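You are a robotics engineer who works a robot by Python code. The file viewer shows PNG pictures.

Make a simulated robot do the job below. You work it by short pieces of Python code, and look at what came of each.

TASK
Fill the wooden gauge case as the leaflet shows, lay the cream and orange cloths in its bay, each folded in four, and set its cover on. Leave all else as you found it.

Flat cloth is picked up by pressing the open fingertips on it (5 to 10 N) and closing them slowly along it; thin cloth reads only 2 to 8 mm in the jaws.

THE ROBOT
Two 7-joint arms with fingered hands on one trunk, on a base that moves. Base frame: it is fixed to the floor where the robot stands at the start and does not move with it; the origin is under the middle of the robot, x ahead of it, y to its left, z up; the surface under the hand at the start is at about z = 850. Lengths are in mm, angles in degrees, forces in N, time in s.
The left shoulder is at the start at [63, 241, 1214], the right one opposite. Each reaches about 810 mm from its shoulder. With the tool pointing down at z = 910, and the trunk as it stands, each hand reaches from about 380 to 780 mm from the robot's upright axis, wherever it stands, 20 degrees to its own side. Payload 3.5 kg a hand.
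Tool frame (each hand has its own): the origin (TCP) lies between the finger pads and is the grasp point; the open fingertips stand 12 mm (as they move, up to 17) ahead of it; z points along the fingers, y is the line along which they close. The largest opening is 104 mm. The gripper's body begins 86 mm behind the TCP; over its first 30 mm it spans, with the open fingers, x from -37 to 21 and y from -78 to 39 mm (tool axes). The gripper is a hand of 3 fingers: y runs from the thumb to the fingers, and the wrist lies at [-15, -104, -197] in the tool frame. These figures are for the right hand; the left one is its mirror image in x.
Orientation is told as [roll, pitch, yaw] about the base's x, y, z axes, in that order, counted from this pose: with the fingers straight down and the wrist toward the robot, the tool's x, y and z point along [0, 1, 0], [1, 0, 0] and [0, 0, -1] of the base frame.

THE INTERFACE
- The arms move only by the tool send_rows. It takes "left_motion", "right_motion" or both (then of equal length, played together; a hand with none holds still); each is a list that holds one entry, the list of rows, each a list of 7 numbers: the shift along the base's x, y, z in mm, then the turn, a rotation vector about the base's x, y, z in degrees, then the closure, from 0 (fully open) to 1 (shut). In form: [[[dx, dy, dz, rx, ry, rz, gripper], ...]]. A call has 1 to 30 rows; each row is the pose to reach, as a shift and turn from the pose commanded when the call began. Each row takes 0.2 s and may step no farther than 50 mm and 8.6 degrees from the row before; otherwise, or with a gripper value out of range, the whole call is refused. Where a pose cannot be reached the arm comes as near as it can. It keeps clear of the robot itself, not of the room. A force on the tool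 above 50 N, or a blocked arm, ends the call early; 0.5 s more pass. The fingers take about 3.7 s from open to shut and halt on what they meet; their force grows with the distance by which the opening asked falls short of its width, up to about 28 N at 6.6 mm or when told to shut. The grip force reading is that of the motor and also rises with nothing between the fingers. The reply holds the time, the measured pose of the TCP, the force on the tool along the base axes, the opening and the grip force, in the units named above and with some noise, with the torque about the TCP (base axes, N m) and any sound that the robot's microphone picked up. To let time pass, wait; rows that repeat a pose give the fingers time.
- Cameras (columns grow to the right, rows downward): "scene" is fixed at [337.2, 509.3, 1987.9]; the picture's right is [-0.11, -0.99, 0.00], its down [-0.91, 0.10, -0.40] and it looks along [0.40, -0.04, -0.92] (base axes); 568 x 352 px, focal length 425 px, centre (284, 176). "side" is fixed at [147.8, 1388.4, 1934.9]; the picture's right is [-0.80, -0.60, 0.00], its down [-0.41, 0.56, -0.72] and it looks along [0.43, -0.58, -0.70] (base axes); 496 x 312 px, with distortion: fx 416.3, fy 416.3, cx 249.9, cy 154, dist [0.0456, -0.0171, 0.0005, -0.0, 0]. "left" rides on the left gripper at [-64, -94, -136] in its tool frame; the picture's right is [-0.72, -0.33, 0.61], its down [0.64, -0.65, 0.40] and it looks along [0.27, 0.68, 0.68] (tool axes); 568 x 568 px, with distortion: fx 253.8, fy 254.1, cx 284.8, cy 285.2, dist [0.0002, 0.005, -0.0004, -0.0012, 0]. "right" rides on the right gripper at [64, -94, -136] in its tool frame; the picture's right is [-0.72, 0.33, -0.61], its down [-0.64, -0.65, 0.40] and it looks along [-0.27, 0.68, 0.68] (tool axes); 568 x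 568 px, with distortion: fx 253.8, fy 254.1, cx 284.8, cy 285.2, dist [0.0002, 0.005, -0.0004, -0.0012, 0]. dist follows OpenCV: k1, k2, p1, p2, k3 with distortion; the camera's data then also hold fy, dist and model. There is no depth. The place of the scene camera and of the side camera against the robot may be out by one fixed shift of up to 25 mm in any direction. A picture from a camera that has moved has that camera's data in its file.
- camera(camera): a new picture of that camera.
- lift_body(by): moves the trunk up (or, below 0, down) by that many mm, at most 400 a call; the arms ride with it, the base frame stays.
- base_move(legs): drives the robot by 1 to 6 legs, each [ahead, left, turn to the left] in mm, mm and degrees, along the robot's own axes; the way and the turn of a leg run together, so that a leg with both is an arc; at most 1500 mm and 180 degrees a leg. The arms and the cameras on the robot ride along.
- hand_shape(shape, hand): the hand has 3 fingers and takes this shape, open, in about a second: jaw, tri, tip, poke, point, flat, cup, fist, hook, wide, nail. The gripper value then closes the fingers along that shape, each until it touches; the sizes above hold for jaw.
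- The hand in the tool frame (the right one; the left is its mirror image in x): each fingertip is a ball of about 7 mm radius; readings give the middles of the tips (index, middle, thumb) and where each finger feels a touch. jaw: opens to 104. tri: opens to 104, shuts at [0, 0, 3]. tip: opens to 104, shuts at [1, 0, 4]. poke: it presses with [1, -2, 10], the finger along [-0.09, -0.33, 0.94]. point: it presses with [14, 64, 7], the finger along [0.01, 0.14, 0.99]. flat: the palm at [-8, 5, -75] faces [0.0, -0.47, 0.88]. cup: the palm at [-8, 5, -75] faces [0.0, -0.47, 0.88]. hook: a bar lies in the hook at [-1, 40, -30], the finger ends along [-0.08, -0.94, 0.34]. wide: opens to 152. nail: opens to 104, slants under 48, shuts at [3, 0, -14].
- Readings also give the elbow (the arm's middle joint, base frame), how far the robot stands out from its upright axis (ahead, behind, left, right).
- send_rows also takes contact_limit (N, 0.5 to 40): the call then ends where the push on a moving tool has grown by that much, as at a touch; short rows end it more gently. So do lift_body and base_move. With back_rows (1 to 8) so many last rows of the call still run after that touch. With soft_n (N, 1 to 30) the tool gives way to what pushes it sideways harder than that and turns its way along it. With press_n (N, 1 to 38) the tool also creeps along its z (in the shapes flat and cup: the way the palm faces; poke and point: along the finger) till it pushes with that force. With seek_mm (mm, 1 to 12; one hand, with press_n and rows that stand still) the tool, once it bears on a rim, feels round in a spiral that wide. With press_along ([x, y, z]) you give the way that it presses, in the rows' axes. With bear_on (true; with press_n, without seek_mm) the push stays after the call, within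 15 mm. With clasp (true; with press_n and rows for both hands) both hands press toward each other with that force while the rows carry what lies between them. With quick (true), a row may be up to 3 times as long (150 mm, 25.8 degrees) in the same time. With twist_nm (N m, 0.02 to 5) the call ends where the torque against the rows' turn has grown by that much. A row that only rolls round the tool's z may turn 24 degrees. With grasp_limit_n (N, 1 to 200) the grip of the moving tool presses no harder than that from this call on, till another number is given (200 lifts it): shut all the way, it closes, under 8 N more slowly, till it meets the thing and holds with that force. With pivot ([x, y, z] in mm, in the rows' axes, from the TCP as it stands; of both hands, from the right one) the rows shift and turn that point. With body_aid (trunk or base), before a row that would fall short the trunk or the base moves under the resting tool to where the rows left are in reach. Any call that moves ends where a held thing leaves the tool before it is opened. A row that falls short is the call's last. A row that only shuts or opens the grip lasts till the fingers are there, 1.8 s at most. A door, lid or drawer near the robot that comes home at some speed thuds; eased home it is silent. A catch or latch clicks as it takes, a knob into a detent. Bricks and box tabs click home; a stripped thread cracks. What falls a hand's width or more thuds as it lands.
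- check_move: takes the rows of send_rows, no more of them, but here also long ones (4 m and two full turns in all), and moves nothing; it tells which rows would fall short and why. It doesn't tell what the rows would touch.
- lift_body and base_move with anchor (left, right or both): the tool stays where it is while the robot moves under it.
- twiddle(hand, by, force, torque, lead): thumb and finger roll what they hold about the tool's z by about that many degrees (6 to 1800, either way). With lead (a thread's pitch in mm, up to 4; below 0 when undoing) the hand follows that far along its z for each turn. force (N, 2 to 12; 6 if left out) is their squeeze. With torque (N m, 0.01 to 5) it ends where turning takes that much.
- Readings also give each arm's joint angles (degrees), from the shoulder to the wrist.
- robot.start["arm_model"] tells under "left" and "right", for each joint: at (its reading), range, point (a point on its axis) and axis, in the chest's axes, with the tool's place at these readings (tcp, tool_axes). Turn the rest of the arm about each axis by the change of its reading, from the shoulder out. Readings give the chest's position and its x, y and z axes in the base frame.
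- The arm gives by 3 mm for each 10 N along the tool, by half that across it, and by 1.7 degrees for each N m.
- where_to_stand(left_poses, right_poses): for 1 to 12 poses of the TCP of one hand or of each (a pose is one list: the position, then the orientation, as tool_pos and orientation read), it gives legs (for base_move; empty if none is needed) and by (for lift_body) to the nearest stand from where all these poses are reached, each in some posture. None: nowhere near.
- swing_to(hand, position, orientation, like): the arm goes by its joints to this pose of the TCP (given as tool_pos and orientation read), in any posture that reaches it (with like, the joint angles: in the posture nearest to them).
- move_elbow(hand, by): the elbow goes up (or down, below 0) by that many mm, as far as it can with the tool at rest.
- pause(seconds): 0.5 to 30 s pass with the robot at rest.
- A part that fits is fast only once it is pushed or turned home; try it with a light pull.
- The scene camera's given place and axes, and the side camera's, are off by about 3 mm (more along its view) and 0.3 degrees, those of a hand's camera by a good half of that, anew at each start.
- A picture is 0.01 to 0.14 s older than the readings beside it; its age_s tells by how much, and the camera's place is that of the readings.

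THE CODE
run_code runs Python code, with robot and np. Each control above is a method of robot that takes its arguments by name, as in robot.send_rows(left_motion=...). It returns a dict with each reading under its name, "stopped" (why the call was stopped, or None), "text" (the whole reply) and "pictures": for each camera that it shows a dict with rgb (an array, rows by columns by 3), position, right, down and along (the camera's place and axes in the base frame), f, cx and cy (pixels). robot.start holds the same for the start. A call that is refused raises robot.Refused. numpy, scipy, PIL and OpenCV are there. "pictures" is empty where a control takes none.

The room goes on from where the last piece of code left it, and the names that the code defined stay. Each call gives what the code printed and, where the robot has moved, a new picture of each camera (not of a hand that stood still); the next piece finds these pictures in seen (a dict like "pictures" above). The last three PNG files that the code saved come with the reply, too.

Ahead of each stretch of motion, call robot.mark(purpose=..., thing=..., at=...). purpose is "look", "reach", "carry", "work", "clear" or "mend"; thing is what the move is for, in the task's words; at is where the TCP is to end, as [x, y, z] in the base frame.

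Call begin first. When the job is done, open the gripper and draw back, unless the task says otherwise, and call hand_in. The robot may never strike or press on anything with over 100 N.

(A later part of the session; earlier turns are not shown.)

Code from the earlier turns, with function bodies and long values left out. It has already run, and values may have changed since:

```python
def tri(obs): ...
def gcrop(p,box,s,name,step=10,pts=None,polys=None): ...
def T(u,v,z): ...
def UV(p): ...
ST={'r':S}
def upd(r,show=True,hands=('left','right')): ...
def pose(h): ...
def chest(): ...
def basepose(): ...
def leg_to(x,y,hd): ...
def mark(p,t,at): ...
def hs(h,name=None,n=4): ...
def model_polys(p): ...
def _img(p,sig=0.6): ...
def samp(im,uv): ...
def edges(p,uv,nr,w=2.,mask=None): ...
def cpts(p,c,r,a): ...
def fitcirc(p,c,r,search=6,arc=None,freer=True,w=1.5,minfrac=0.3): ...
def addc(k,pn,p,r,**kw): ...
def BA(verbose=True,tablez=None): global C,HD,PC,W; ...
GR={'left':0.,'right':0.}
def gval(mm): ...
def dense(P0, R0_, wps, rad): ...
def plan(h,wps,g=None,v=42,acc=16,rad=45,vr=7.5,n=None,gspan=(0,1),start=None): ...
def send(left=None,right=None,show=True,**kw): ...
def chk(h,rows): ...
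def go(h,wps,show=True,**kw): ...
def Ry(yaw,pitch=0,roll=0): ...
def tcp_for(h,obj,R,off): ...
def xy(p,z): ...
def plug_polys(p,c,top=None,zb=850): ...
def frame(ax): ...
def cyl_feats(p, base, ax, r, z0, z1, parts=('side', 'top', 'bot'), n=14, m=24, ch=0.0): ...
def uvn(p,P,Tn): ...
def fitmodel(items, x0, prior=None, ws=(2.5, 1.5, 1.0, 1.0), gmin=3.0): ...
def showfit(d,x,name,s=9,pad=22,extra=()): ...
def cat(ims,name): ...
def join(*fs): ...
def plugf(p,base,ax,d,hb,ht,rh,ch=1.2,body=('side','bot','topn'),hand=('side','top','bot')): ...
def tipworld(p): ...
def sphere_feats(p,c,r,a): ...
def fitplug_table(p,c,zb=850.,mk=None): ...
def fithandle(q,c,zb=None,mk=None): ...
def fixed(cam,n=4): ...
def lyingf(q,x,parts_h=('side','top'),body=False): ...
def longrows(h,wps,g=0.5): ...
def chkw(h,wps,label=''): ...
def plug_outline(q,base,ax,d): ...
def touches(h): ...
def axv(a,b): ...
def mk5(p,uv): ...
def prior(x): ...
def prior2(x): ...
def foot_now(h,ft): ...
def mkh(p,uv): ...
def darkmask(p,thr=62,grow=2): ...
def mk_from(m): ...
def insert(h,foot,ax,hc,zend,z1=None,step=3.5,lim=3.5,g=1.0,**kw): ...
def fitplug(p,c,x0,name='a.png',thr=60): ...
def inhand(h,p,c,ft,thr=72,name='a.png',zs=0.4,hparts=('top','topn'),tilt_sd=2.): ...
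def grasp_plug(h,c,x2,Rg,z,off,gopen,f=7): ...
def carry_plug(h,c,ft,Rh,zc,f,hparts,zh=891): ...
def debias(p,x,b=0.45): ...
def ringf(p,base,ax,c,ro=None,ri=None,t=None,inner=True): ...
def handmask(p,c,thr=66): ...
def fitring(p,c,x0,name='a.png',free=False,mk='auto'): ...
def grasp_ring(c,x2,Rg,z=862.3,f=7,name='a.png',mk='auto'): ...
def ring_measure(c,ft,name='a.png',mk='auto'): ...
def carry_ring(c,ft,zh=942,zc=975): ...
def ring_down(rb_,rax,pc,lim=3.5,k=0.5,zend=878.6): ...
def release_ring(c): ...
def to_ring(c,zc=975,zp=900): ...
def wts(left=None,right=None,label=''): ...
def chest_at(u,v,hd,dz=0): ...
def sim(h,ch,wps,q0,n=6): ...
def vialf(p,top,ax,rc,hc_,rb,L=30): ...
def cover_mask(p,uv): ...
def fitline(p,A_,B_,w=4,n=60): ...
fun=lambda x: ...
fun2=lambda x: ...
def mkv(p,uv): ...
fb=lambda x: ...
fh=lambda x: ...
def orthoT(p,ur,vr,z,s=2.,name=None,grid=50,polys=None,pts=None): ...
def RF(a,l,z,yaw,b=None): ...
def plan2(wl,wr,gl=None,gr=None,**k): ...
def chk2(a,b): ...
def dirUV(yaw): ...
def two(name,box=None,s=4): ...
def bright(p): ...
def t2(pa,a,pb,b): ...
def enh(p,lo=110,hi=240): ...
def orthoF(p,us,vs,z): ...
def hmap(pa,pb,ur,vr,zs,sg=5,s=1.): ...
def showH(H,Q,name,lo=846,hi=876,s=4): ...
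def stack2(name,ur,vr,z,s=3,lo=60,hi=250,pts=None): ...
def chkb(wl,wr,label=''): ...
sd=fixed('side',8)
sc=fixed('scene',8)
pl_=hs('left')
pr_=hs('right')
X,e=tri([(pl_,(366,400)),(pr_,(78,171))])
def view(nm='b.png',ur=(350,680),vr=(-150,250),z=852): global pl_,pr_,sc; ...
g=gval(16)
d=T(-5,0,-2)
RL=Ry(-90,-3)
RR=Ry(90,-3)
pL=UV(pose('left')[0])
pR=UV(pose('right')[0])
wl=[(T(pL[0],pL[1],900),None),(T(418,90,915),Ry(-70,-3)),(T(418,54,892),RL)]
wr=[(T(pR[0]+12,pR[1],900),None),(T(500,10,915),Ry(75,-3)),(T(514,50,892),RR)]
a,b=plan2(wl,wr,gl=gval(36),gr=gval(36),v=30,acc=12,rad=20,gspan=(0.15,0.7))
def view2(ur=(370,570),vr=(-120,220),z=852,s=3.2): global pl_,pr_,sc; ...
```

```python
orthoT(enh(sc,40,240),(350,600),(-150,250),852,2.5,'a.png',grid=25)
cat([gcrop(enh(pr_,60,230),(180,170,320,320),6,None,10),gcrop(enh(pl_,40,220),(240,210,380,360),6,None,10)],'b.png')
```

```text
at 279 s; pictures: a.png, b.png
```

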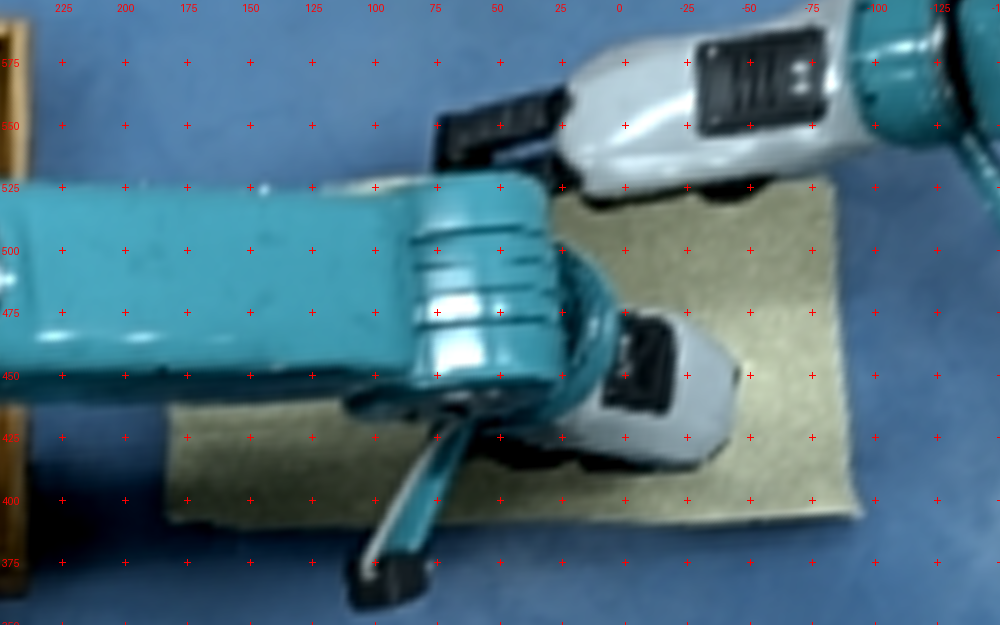

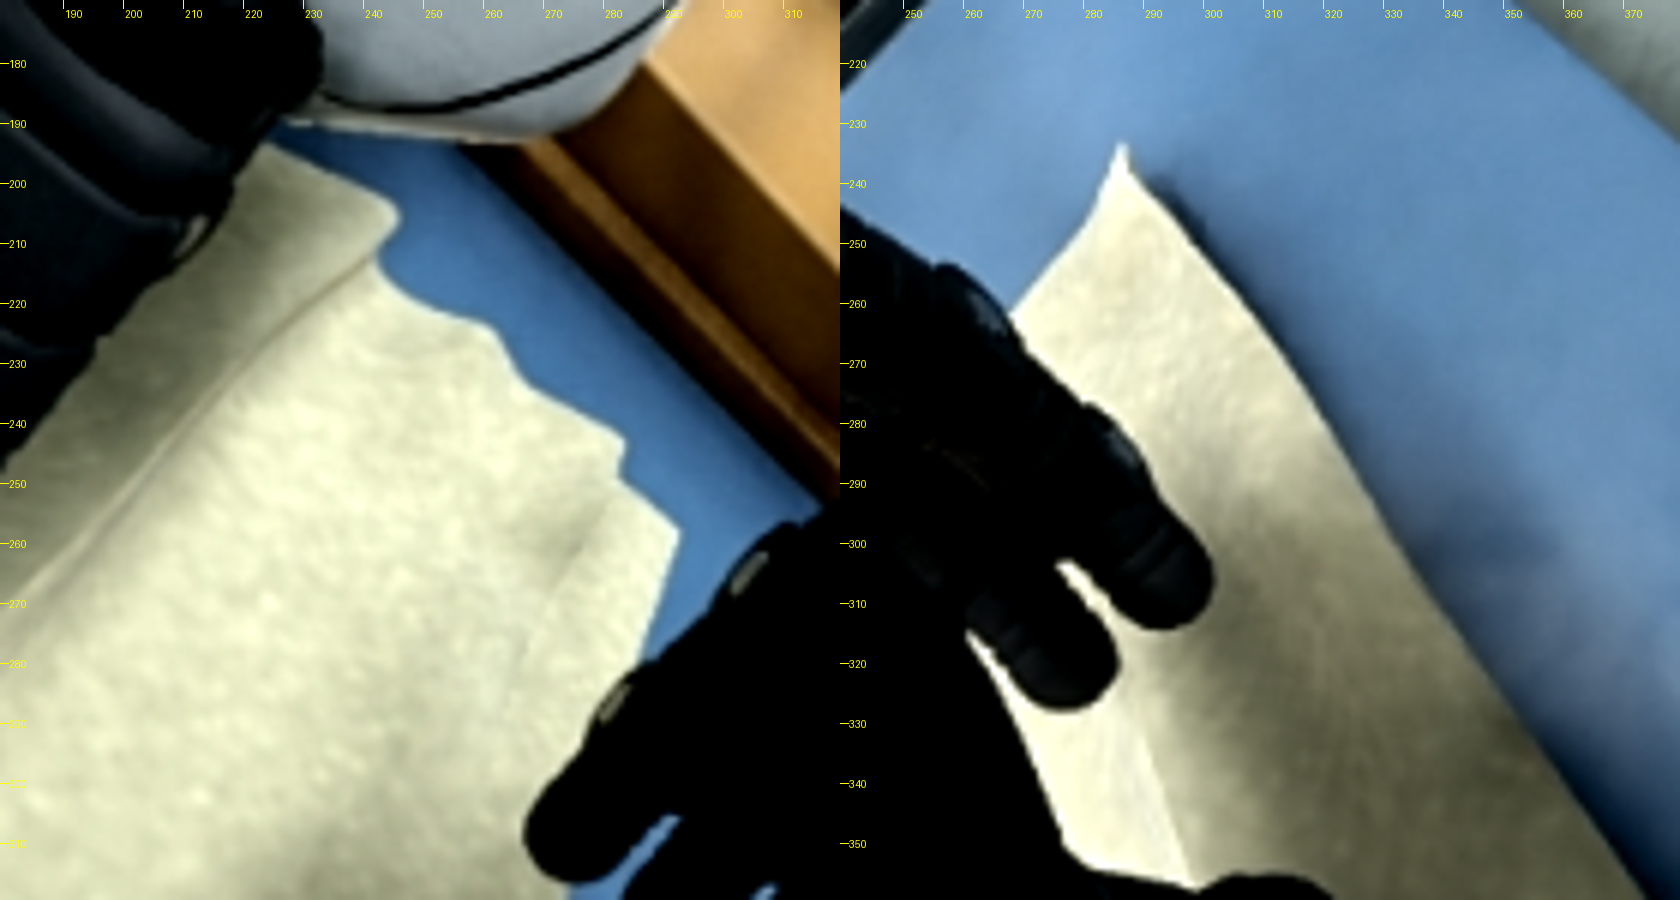

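```python
def pinch(pl,pr,press=8,n=10,z0=865.5,lim=20):
    a,b=plan2([(T(pl[0],pl[1],z0),None)],[(T(pr[0],pr[1],z0),None)],v=12,acc=7,rad=4)
    r=send(left=a,right=b,show=False)
    g1,g2=GR['left'],GR['right']
    A=[[0,0,-2,0,0,0,g1]]+[[0,0,-3,0,0,0,g1]]*4; B=[[0,0,-2,0,0,0,g2]]+[[0,0,-3,0,0,0,g2]]*4
    for k in range(1,n+3):
        f=min(1,k/n); A.append([0,0,-3,0,0,0,g1+(1-g1)*f]); B.append([0,0,-3,0,0,0,g2+(1-g2)*f])
    r=send(left=A,right=B,press_n=press,grasp_limit_n=lim)
    if r['stopped'] and 'held thing' in r['stopped']:
        rows=[[0,0,0,0,0,0,1.0]]*3
        r=send(left=rows,right=rows,grasp_limit_n=lim)
    print(r['left_fingertips'], r['right_fingertips'])
    return r
r=pinch((413,47),(510,53))
view2()
pl_,pr_=two('a.png')
```

```text
t=285.7 stop=None
 left pos [415.  -22.  860.5] uv [413.   46.4 860.5] ori [  0.2  -3.3 -99.5] F [-0.3 -0.3  8.5] M [-0.01, -0.01, 0.06] gap 5.8 gf 19.7 elbow [ 452.   352.1 1147. ] q [  85.4    6.3 -108.    90.1   81.1  -30.9   -4.7]
 right pos [511.9 -30.5 861. ] uv [510.  54. 861.] ori [-0.1 -3.3 80.5] F [0.1 1.2 8.6] M [0.07, -0.08, -0.05] gap 4.4 gf 21.1 elbow [ 282. -292. 1130.] q [ 76.7  41.1 -91.2  86.9 110.5 -48.4 -59.5]
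 | left_mean force: [0.25, 0.36, 7.41] ; right_mean force: [-0.66, 0.19, 7.56] ; left joints allow a turn about the tool's z of: [0.0, 0.0] ; right joints allow a turn about the tool's z of: [20.0, -130.0]
[[-5.8, 7.1, 2.3], [10.8, 4.4, 2.0], [0.4, 0.2, -1.1]] [[5.9, 7.0, 2.8], [-10.8, 2.4, 0.7], [-0.7, -2.5, 0.4]]
at 286 s; pictures: scene, right, left, side, c.png, a.png
```

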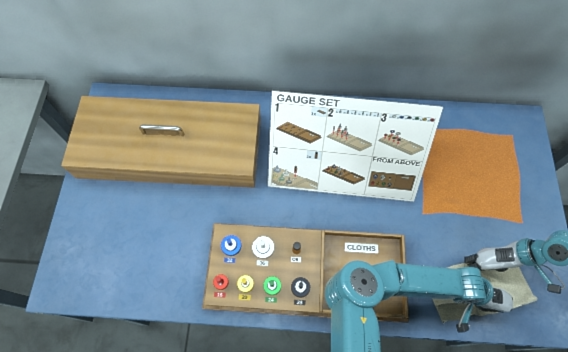

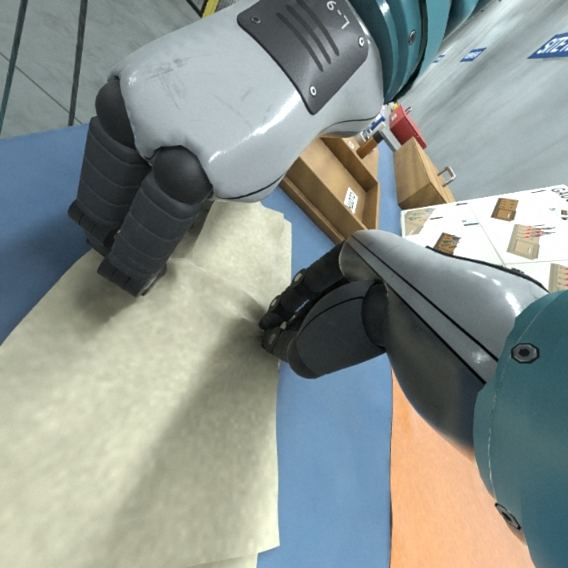

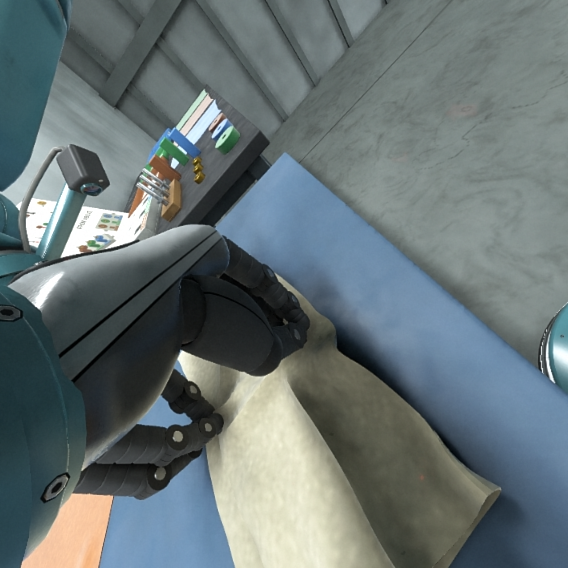

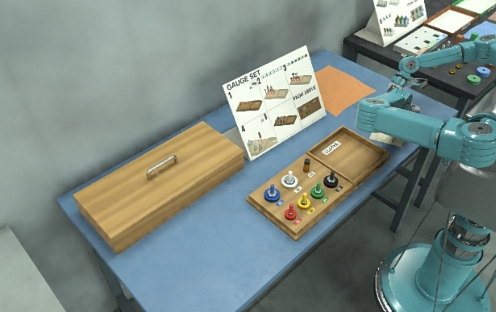

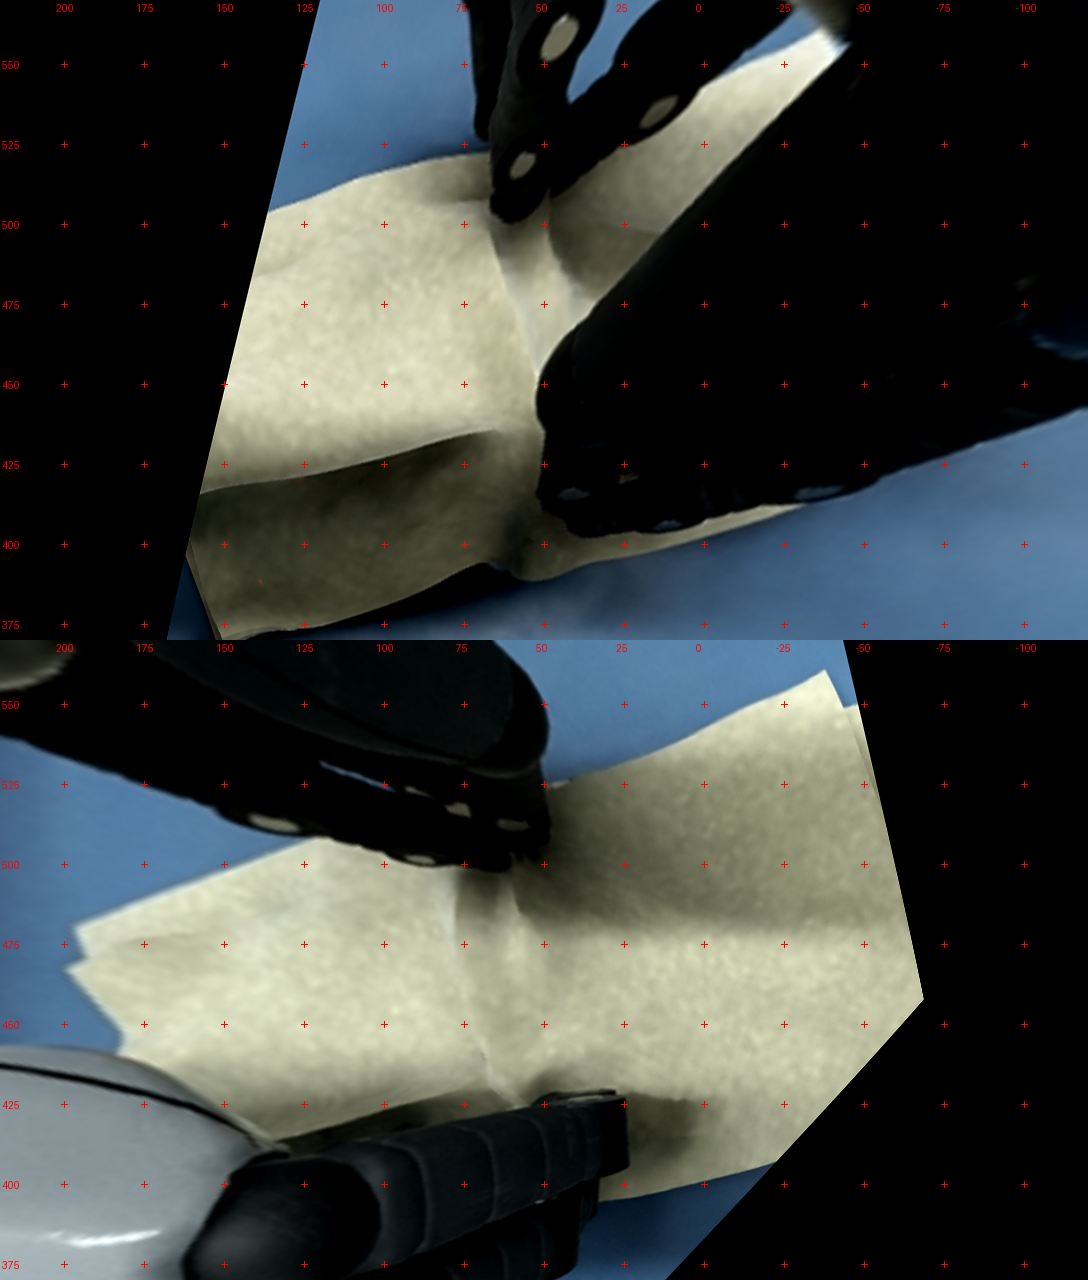

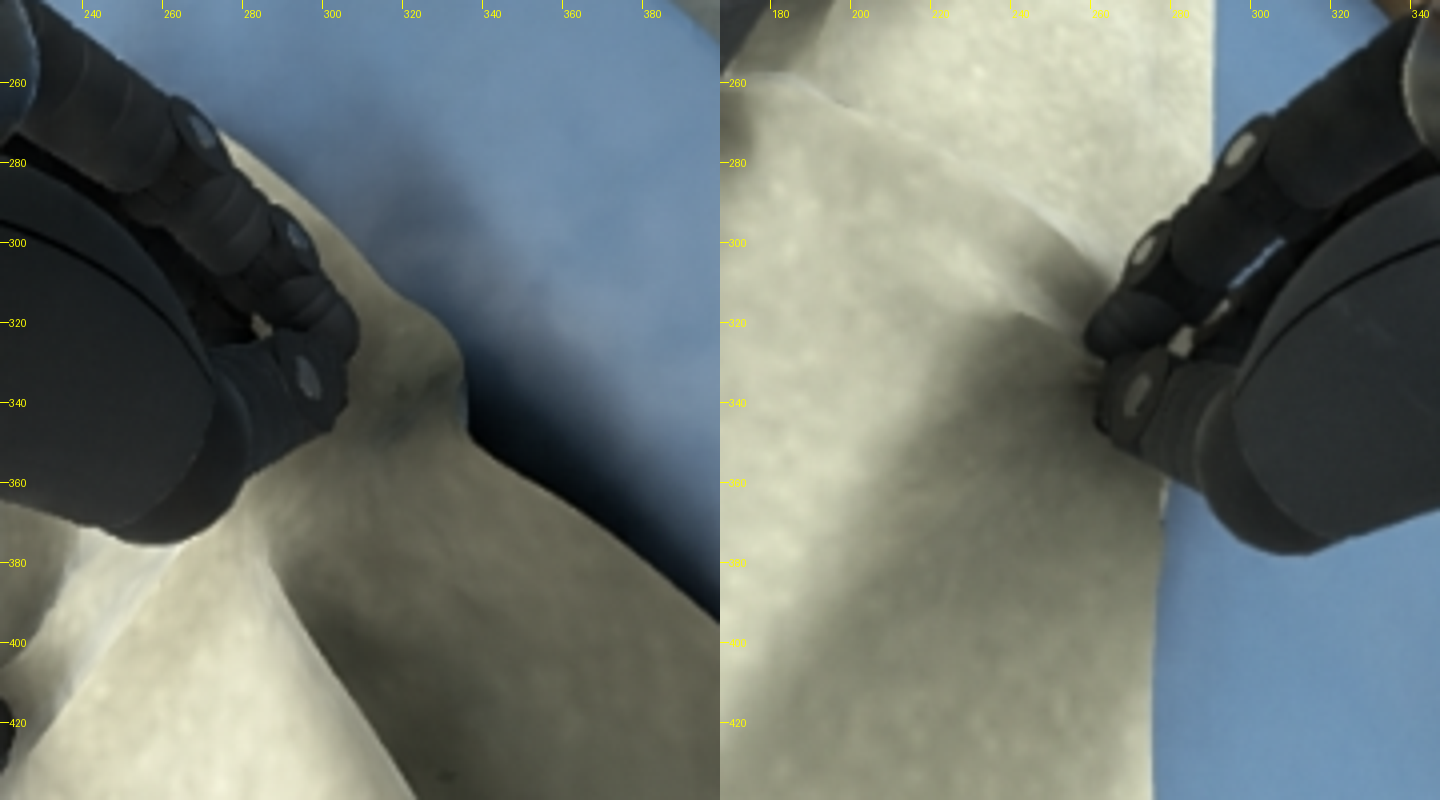

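```python
mark('mend','cream cloth, middle of the strip',T(413,47,862))
n=8; g=gval(36)
A=[[0,0,0,0,0,0,1+(g-1)*min(1,k/n)] for k in range(1,n+3)]
r=send(left=A,right=A)
print(r['left_fingertips'], r['right_fingertips'])
view2()
orthoT(enh(sc,40,240),(350,600),(-150,250),852,2.5,'a.png',grid=25)
```

```text
t=289.8 stop=None
 left pos [415.4 -22.3 861.8] uv [413.4  46.2 861.8] ori [  0.3  -3.2 -99.5] F [-0.1  1.5  4.7] M [0.02, -0.05, 0.03] gap 28.6 gf 4.2 elbow [ 452.  352. 1148.] q [  85.6    6.3 -107.9   90.2   81.   -31.1   -4.6]
 right pos [513.2 -31.  863.2] uv [511.3  53.7 863.2] ori [-0.3 -3.  80.5] F [-0.6 -0.9  4.4] M [-0.12, -0.03, -0.05] gap 34.7 gf 0.1 elbow [ 283. -292. 1132.] q [ 77.1  41.  -91.2  87.1 110.1 -48.7 -58.8]
 | left_mean force: [0.08, -0.5, 5.84] ; right_mean force: [-0.69, 1.48, 5.41] ; left joints allow a turn about the tool's z of: [0.0, 0.0] ; right joints allow a turn about the tool's z of: [20.0, -130.0]
[[-6.6, 15.8, 3.2], [10.8, 18.7, 2.9], [0.2, -15.7, 0.3]] [[5.9, 20.4, 3.2], [-10.5, 21.9, 2.2], [-0.3, -23.4, 2.2]]
at 290 s; pictures: scene, right, left, side, c.png, a.png
```

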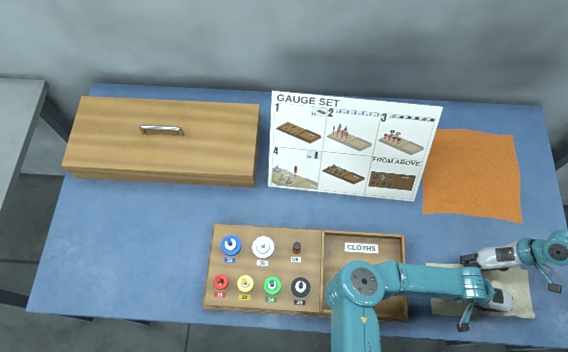

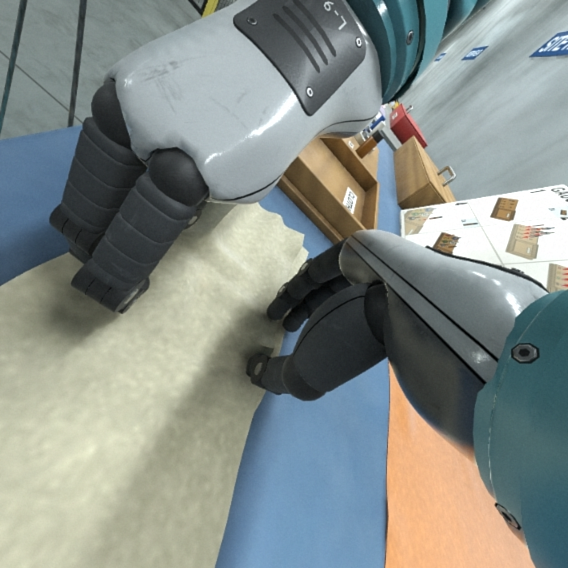

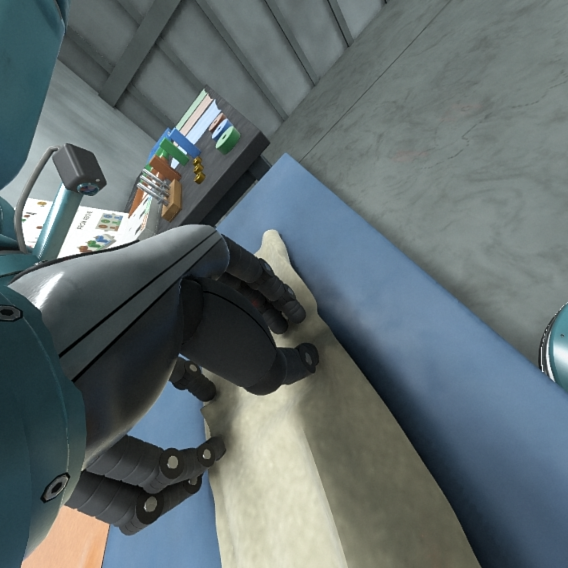

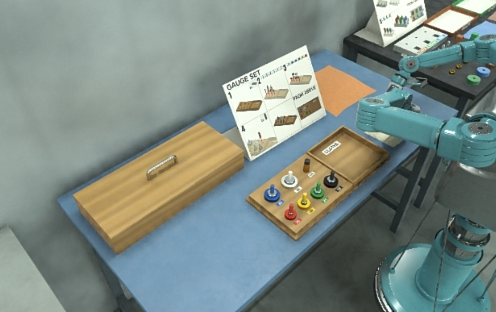

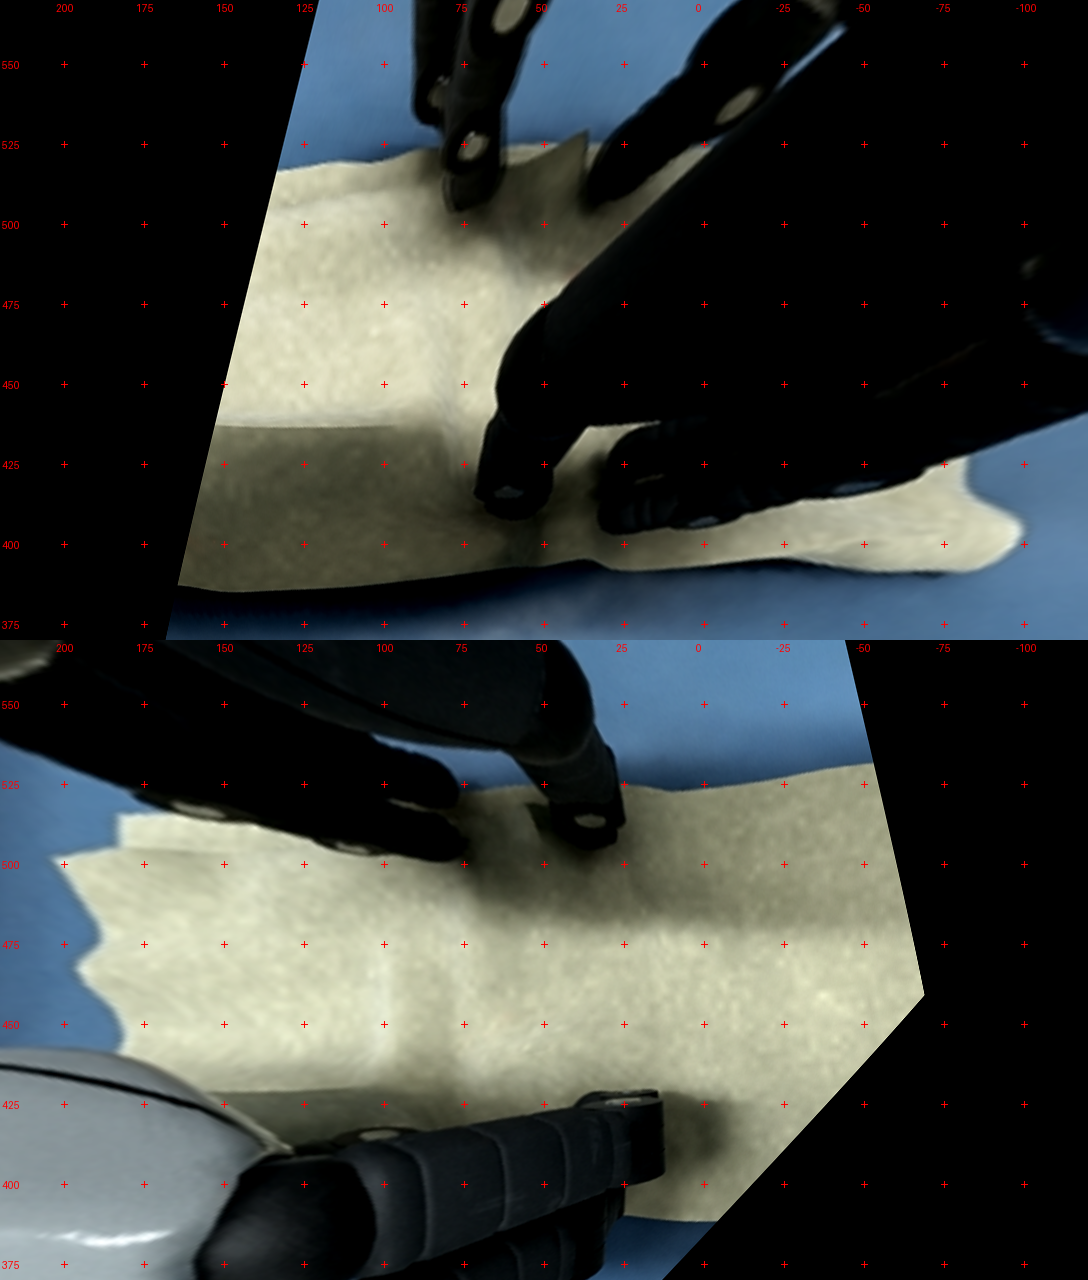

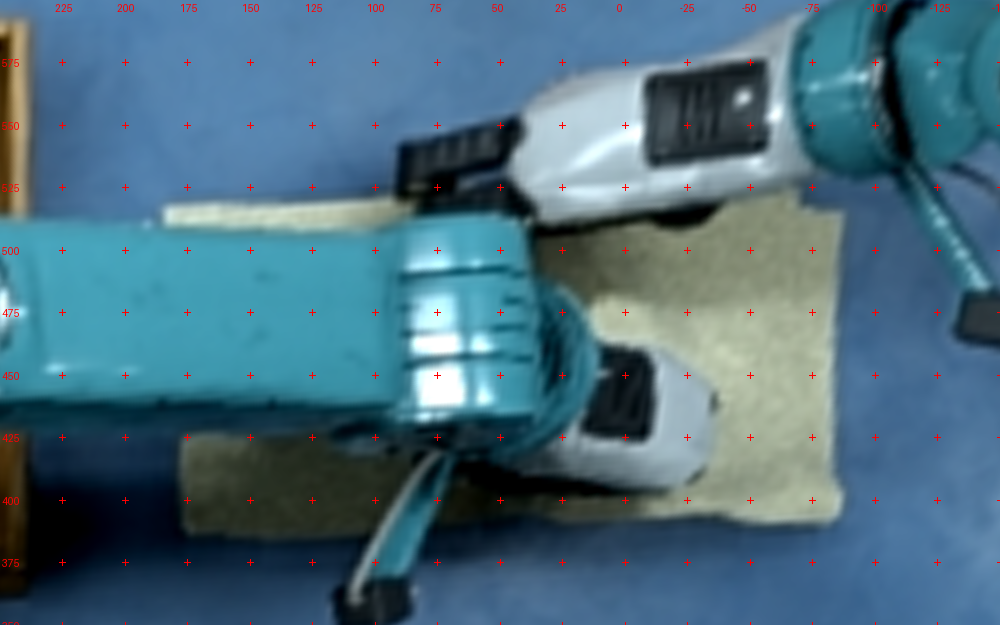

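```python
RL=Ry(-90,-0.8); RR=Ry(90,-0.8)
a,b=plan2([(T(413,46,872),RL)],[(T(508,52,872),RR)],gl=gval(56),gr=gval(56),v=6,acc=6,rad=4,n=3)
a=[[0,0,5,0,0,0,GR['left']]]+[a[-1]]*5; b=[[0,0,5,0,0,0,GR['right']]]+[b[-1]]*5
r=send(left=a,right=b)
def tipz(h):
    P,R=pose(h); return np.round(np.array([UV(P+R@np.array(t)) for t in ST['r'][h+'_fingertips']]),1)
print(tipz('left'),tipz('right'))
view2()
```

```text
t=291.3 stop=None
 left pos [414.2 -21.6 867.3] uv [412.1  46.7 867.3] ori [  0.1  -0.5 -99.5] F [0.8 0.1 0.8] M [0.06, 0.09, -0.05] gap 54.4 gf 0.0 elbow [ 453.  345. 1156.] q [  87.1    5.  -107.8   90.1   81.7  -34.2   -3.1]
 right pos [507.6 -32.5 864.5] uv [506.   51.3 864.5] ori [ 0.2 -0.7 80.5] F [0.  0.1 0. ] M [-0.01, 0.0, 0.0] gap 56.1 gf 0.2 elbow [ 284. -293. 1137.] q [ 78.6  41.2 -92.6  88.9 107.6 -49.3 -55.2]
 | left_mean force: [0.57, 0.36, 0.53] ; right_mean force: [-0.14, 0.39, -0.09] ; left joints allow a turn about the tool's z of: [70.0, 0.0] ; right joints allow a turn about the tool's z of: [20.0, -130.0]
[[406.   11.4 863. ]
 [422.9  11.4 863.6]
 [412.5  83.1 863.4]] [[499.9  86.2 860.7]
 [516.8  86.  860.7]
 [506.2  14.9 861.2]]
at 291 s; pictures: scene, right, left, side, c.png
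```

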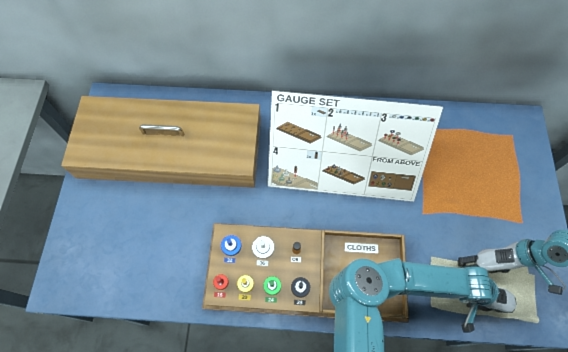

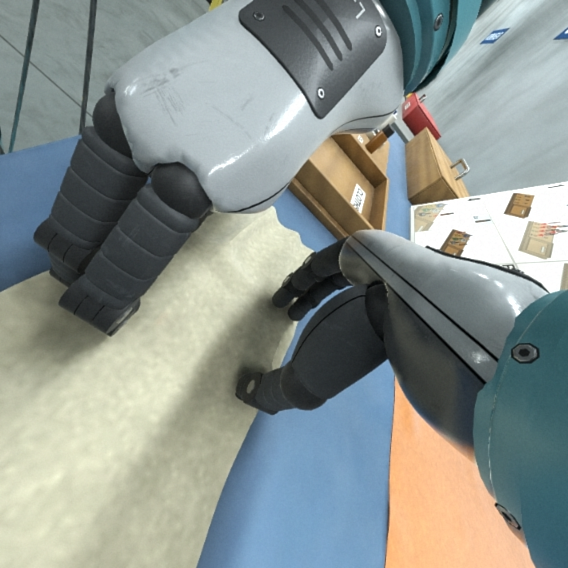

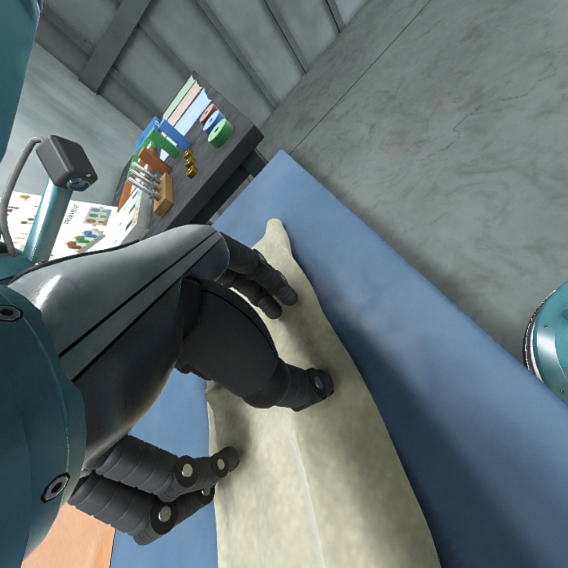

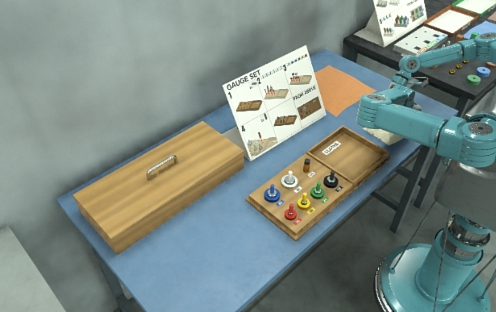

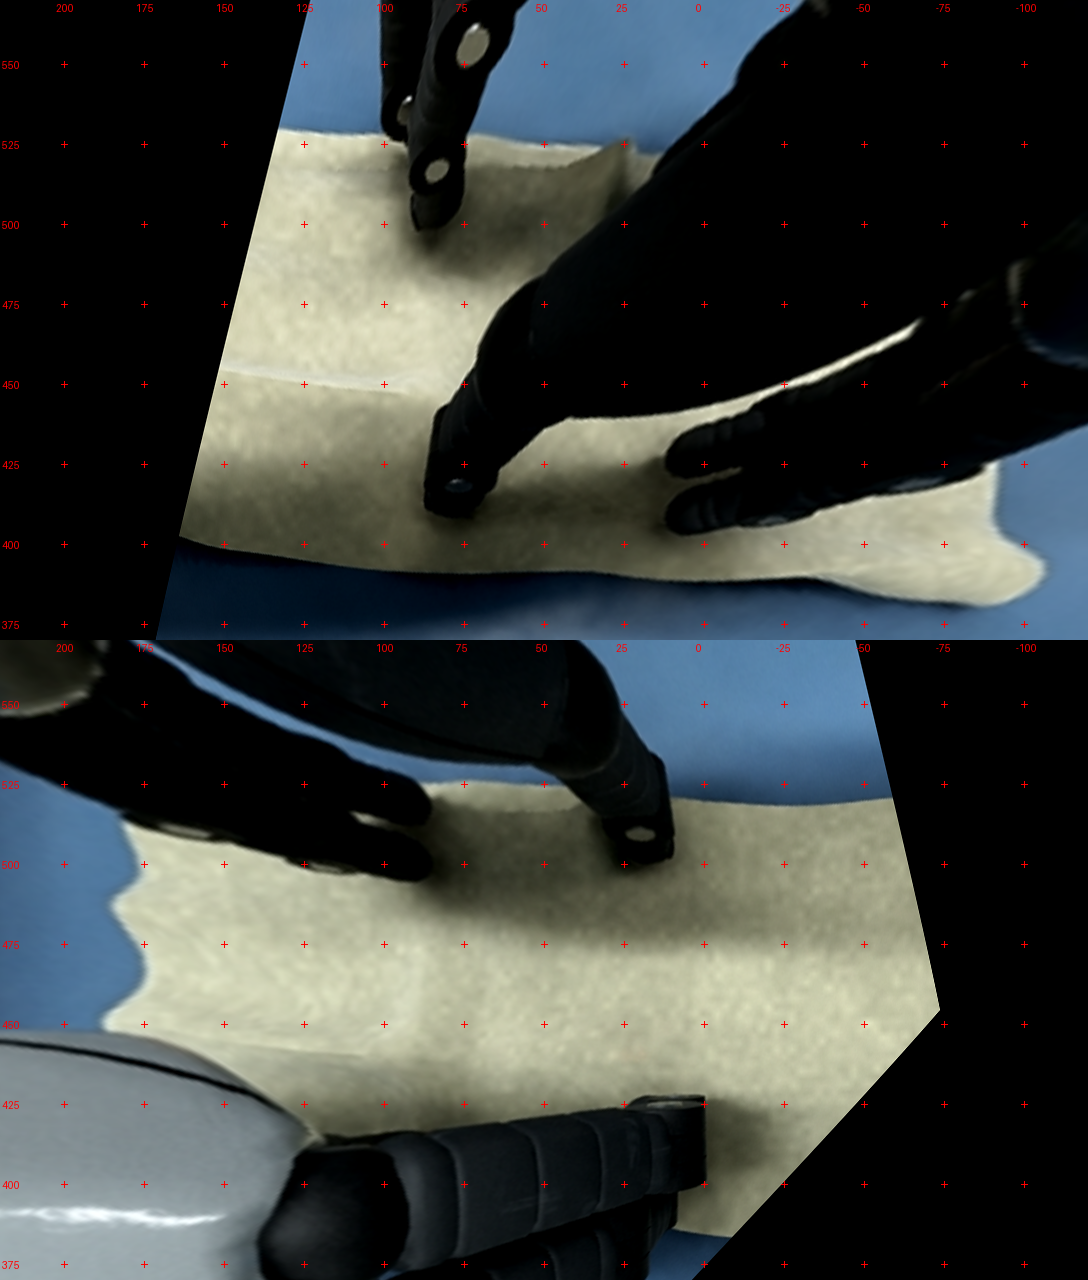

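```python
sc=fixed('scene',8)
orthoT(enh(sc,40,240),(350,600),(-150,250),853,3,'a.png',grid=25)
```

```text
at 291 s; pictures: a.png
```

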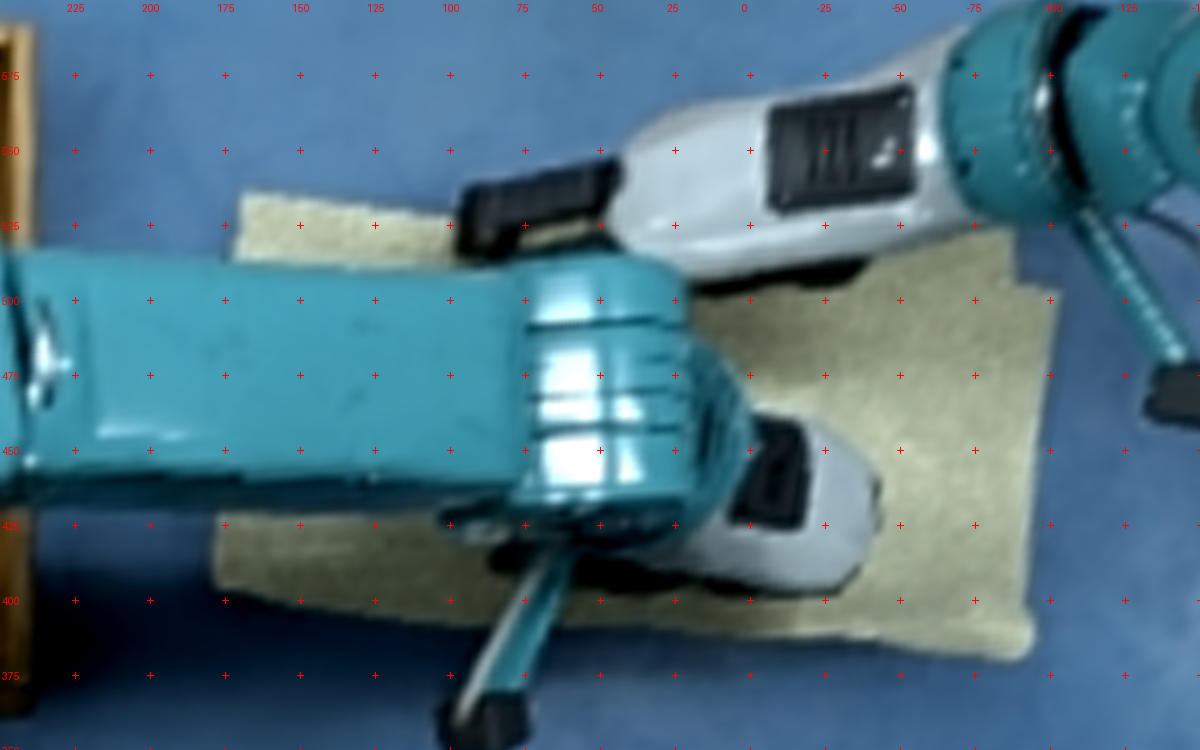

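```python
g=GR['left']
dl=T(0,-3.7,0); dr=T(-1,-16.3,0)
A=[[0,0,3,0,0,0,g],[dl[0]*.5,dl[1]*.5,4,0,0,0,g],[dl[0],dl[1],3,0,0,0,g],[dl[0],dl[1],-2,0,0,0,g]]
B=[[0,0,7,0,0,0,g],[dr[0]*.5,dr[1]*.5,9,0,0,0,g],[dr[0],dr[1],7,0,0,0,g],[dr[0],dr[1],1,0,0,0,g]]
f=lambda M:[[float(x) for x in r_] for r_ in M]
r=send(left=f(A),right=f(B))
def squeeze(press=10,n=13,lim=20,dz=-3):
    g1,g2=GR['left'],GR['right']
    A=[[0,0,dz*.7,0,0,0,g1]]+[[0,0,dz,0,0,0,g1]]*4; B=[[0,0,dz*.7,0,0,0,g2]]+[[0,0,dz,0,0,0,g2]]*4
    for k in range(1,n+3):
        f=min(1,k/n); A.append([0,0,dz,0,0,0,g1+(1-g1)*f]); B.append([0,0,dz,0,0,0,g2+(1-g2)*f])
    r=send(left=A,right=B,press_n=press,grasp_limit_n=lim)
    if r['stopped'] and 'held thing' in r['stopped']:
        rows=[[0,0,0,0,0,0,1.0]]*4
        r=send(left=rows,right=rows,grasp_limit_n=lim)
    print(r['left_fingertips'], r['right_fingertips'])
    return r
r=squeeze()
view2()
pl_,pr_=two('b.png')
orthoT(enh(sc,40,240),(350,600),(-150,250),853,3,'a.png',grid=25)
```

```text
t=292.6 stop=None
 left pos [413.6 -25.3 865.1] uv [412.1  43.  865.1] ori [  0.1  -0.5 -99.5] F [0.3 0.1 1.2] M [0.1, 0.01, 0.0] gap 54.4 gf 0.1 elbow [ 452.  341. 1154.] q [  86.7    4.3 -107.7   89.2   81.6  -34.2   -3.3]
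 right pos [503.8 -48.5 865.7] uv [504.9  34.9 865.7] ori [ 0.2 -0.8 80.5] F [-0.4  0.3  0.5] M [-0.08, -0.05, -0.04] gap 56.1 gf 0.2 elbow [ 275. -302. 1138.] q [ 77.9  43.5 -91.5  89.4 108.4 -50.5 -57.2]
 | left joints allow a turn about the tool's z of: [70.0, 0.0] ; right joints allow a turn about the tool's z of: [30.0, -130.0]
t=299.9 stop=None
 left pos [412.9 -26.6 861. ] uv [411.7  41.6 861. ] ori [ -0.1  -1.1 -99.4] F [ 0.1 -0.1 10.3] M [-0.01, 0.01, 0.0] gap 10.5 gf 19.9 elbow [ 451.  341. 1148.] q [  85.6    4.2 -107.4   88.3   81.8  -33.8   -4.4]
 right pos [504.6 -46.9 860.9] uv [505.5  36.6 860.9] ori [ 0.  -1.1 80.5] F [-1.7  0.9  9.4] M [0.05, -0.04, 0.03] gap 10.2 gf 20.0 elbow [ 275. -300. 1133.] q [ 76.8  43.1 -90.8  88.5 108.3 -50.2 -58.1]
 | left_mean force: [0.21, -0.24, 9.87] ; right_mean force: [-0.65, 0.77, 9.92] ; left joints allow a turn about the tool's z of: [70.0, 0.0] ; right joints allow a turn about the tool's z of: [80.0, -130.0]
[[-6.5, 11.6, 2.2], [11.4, 10.1, 1.4], [-0.9, -5.5, 1.4]] [[4.4, 8.8, 2.9], [-10.5, 10.1, 1.5], [1.1, -5.5, 0.1]]
at 300 s; pictures: scene, right, left, side, c.png, b.png, a.png
```

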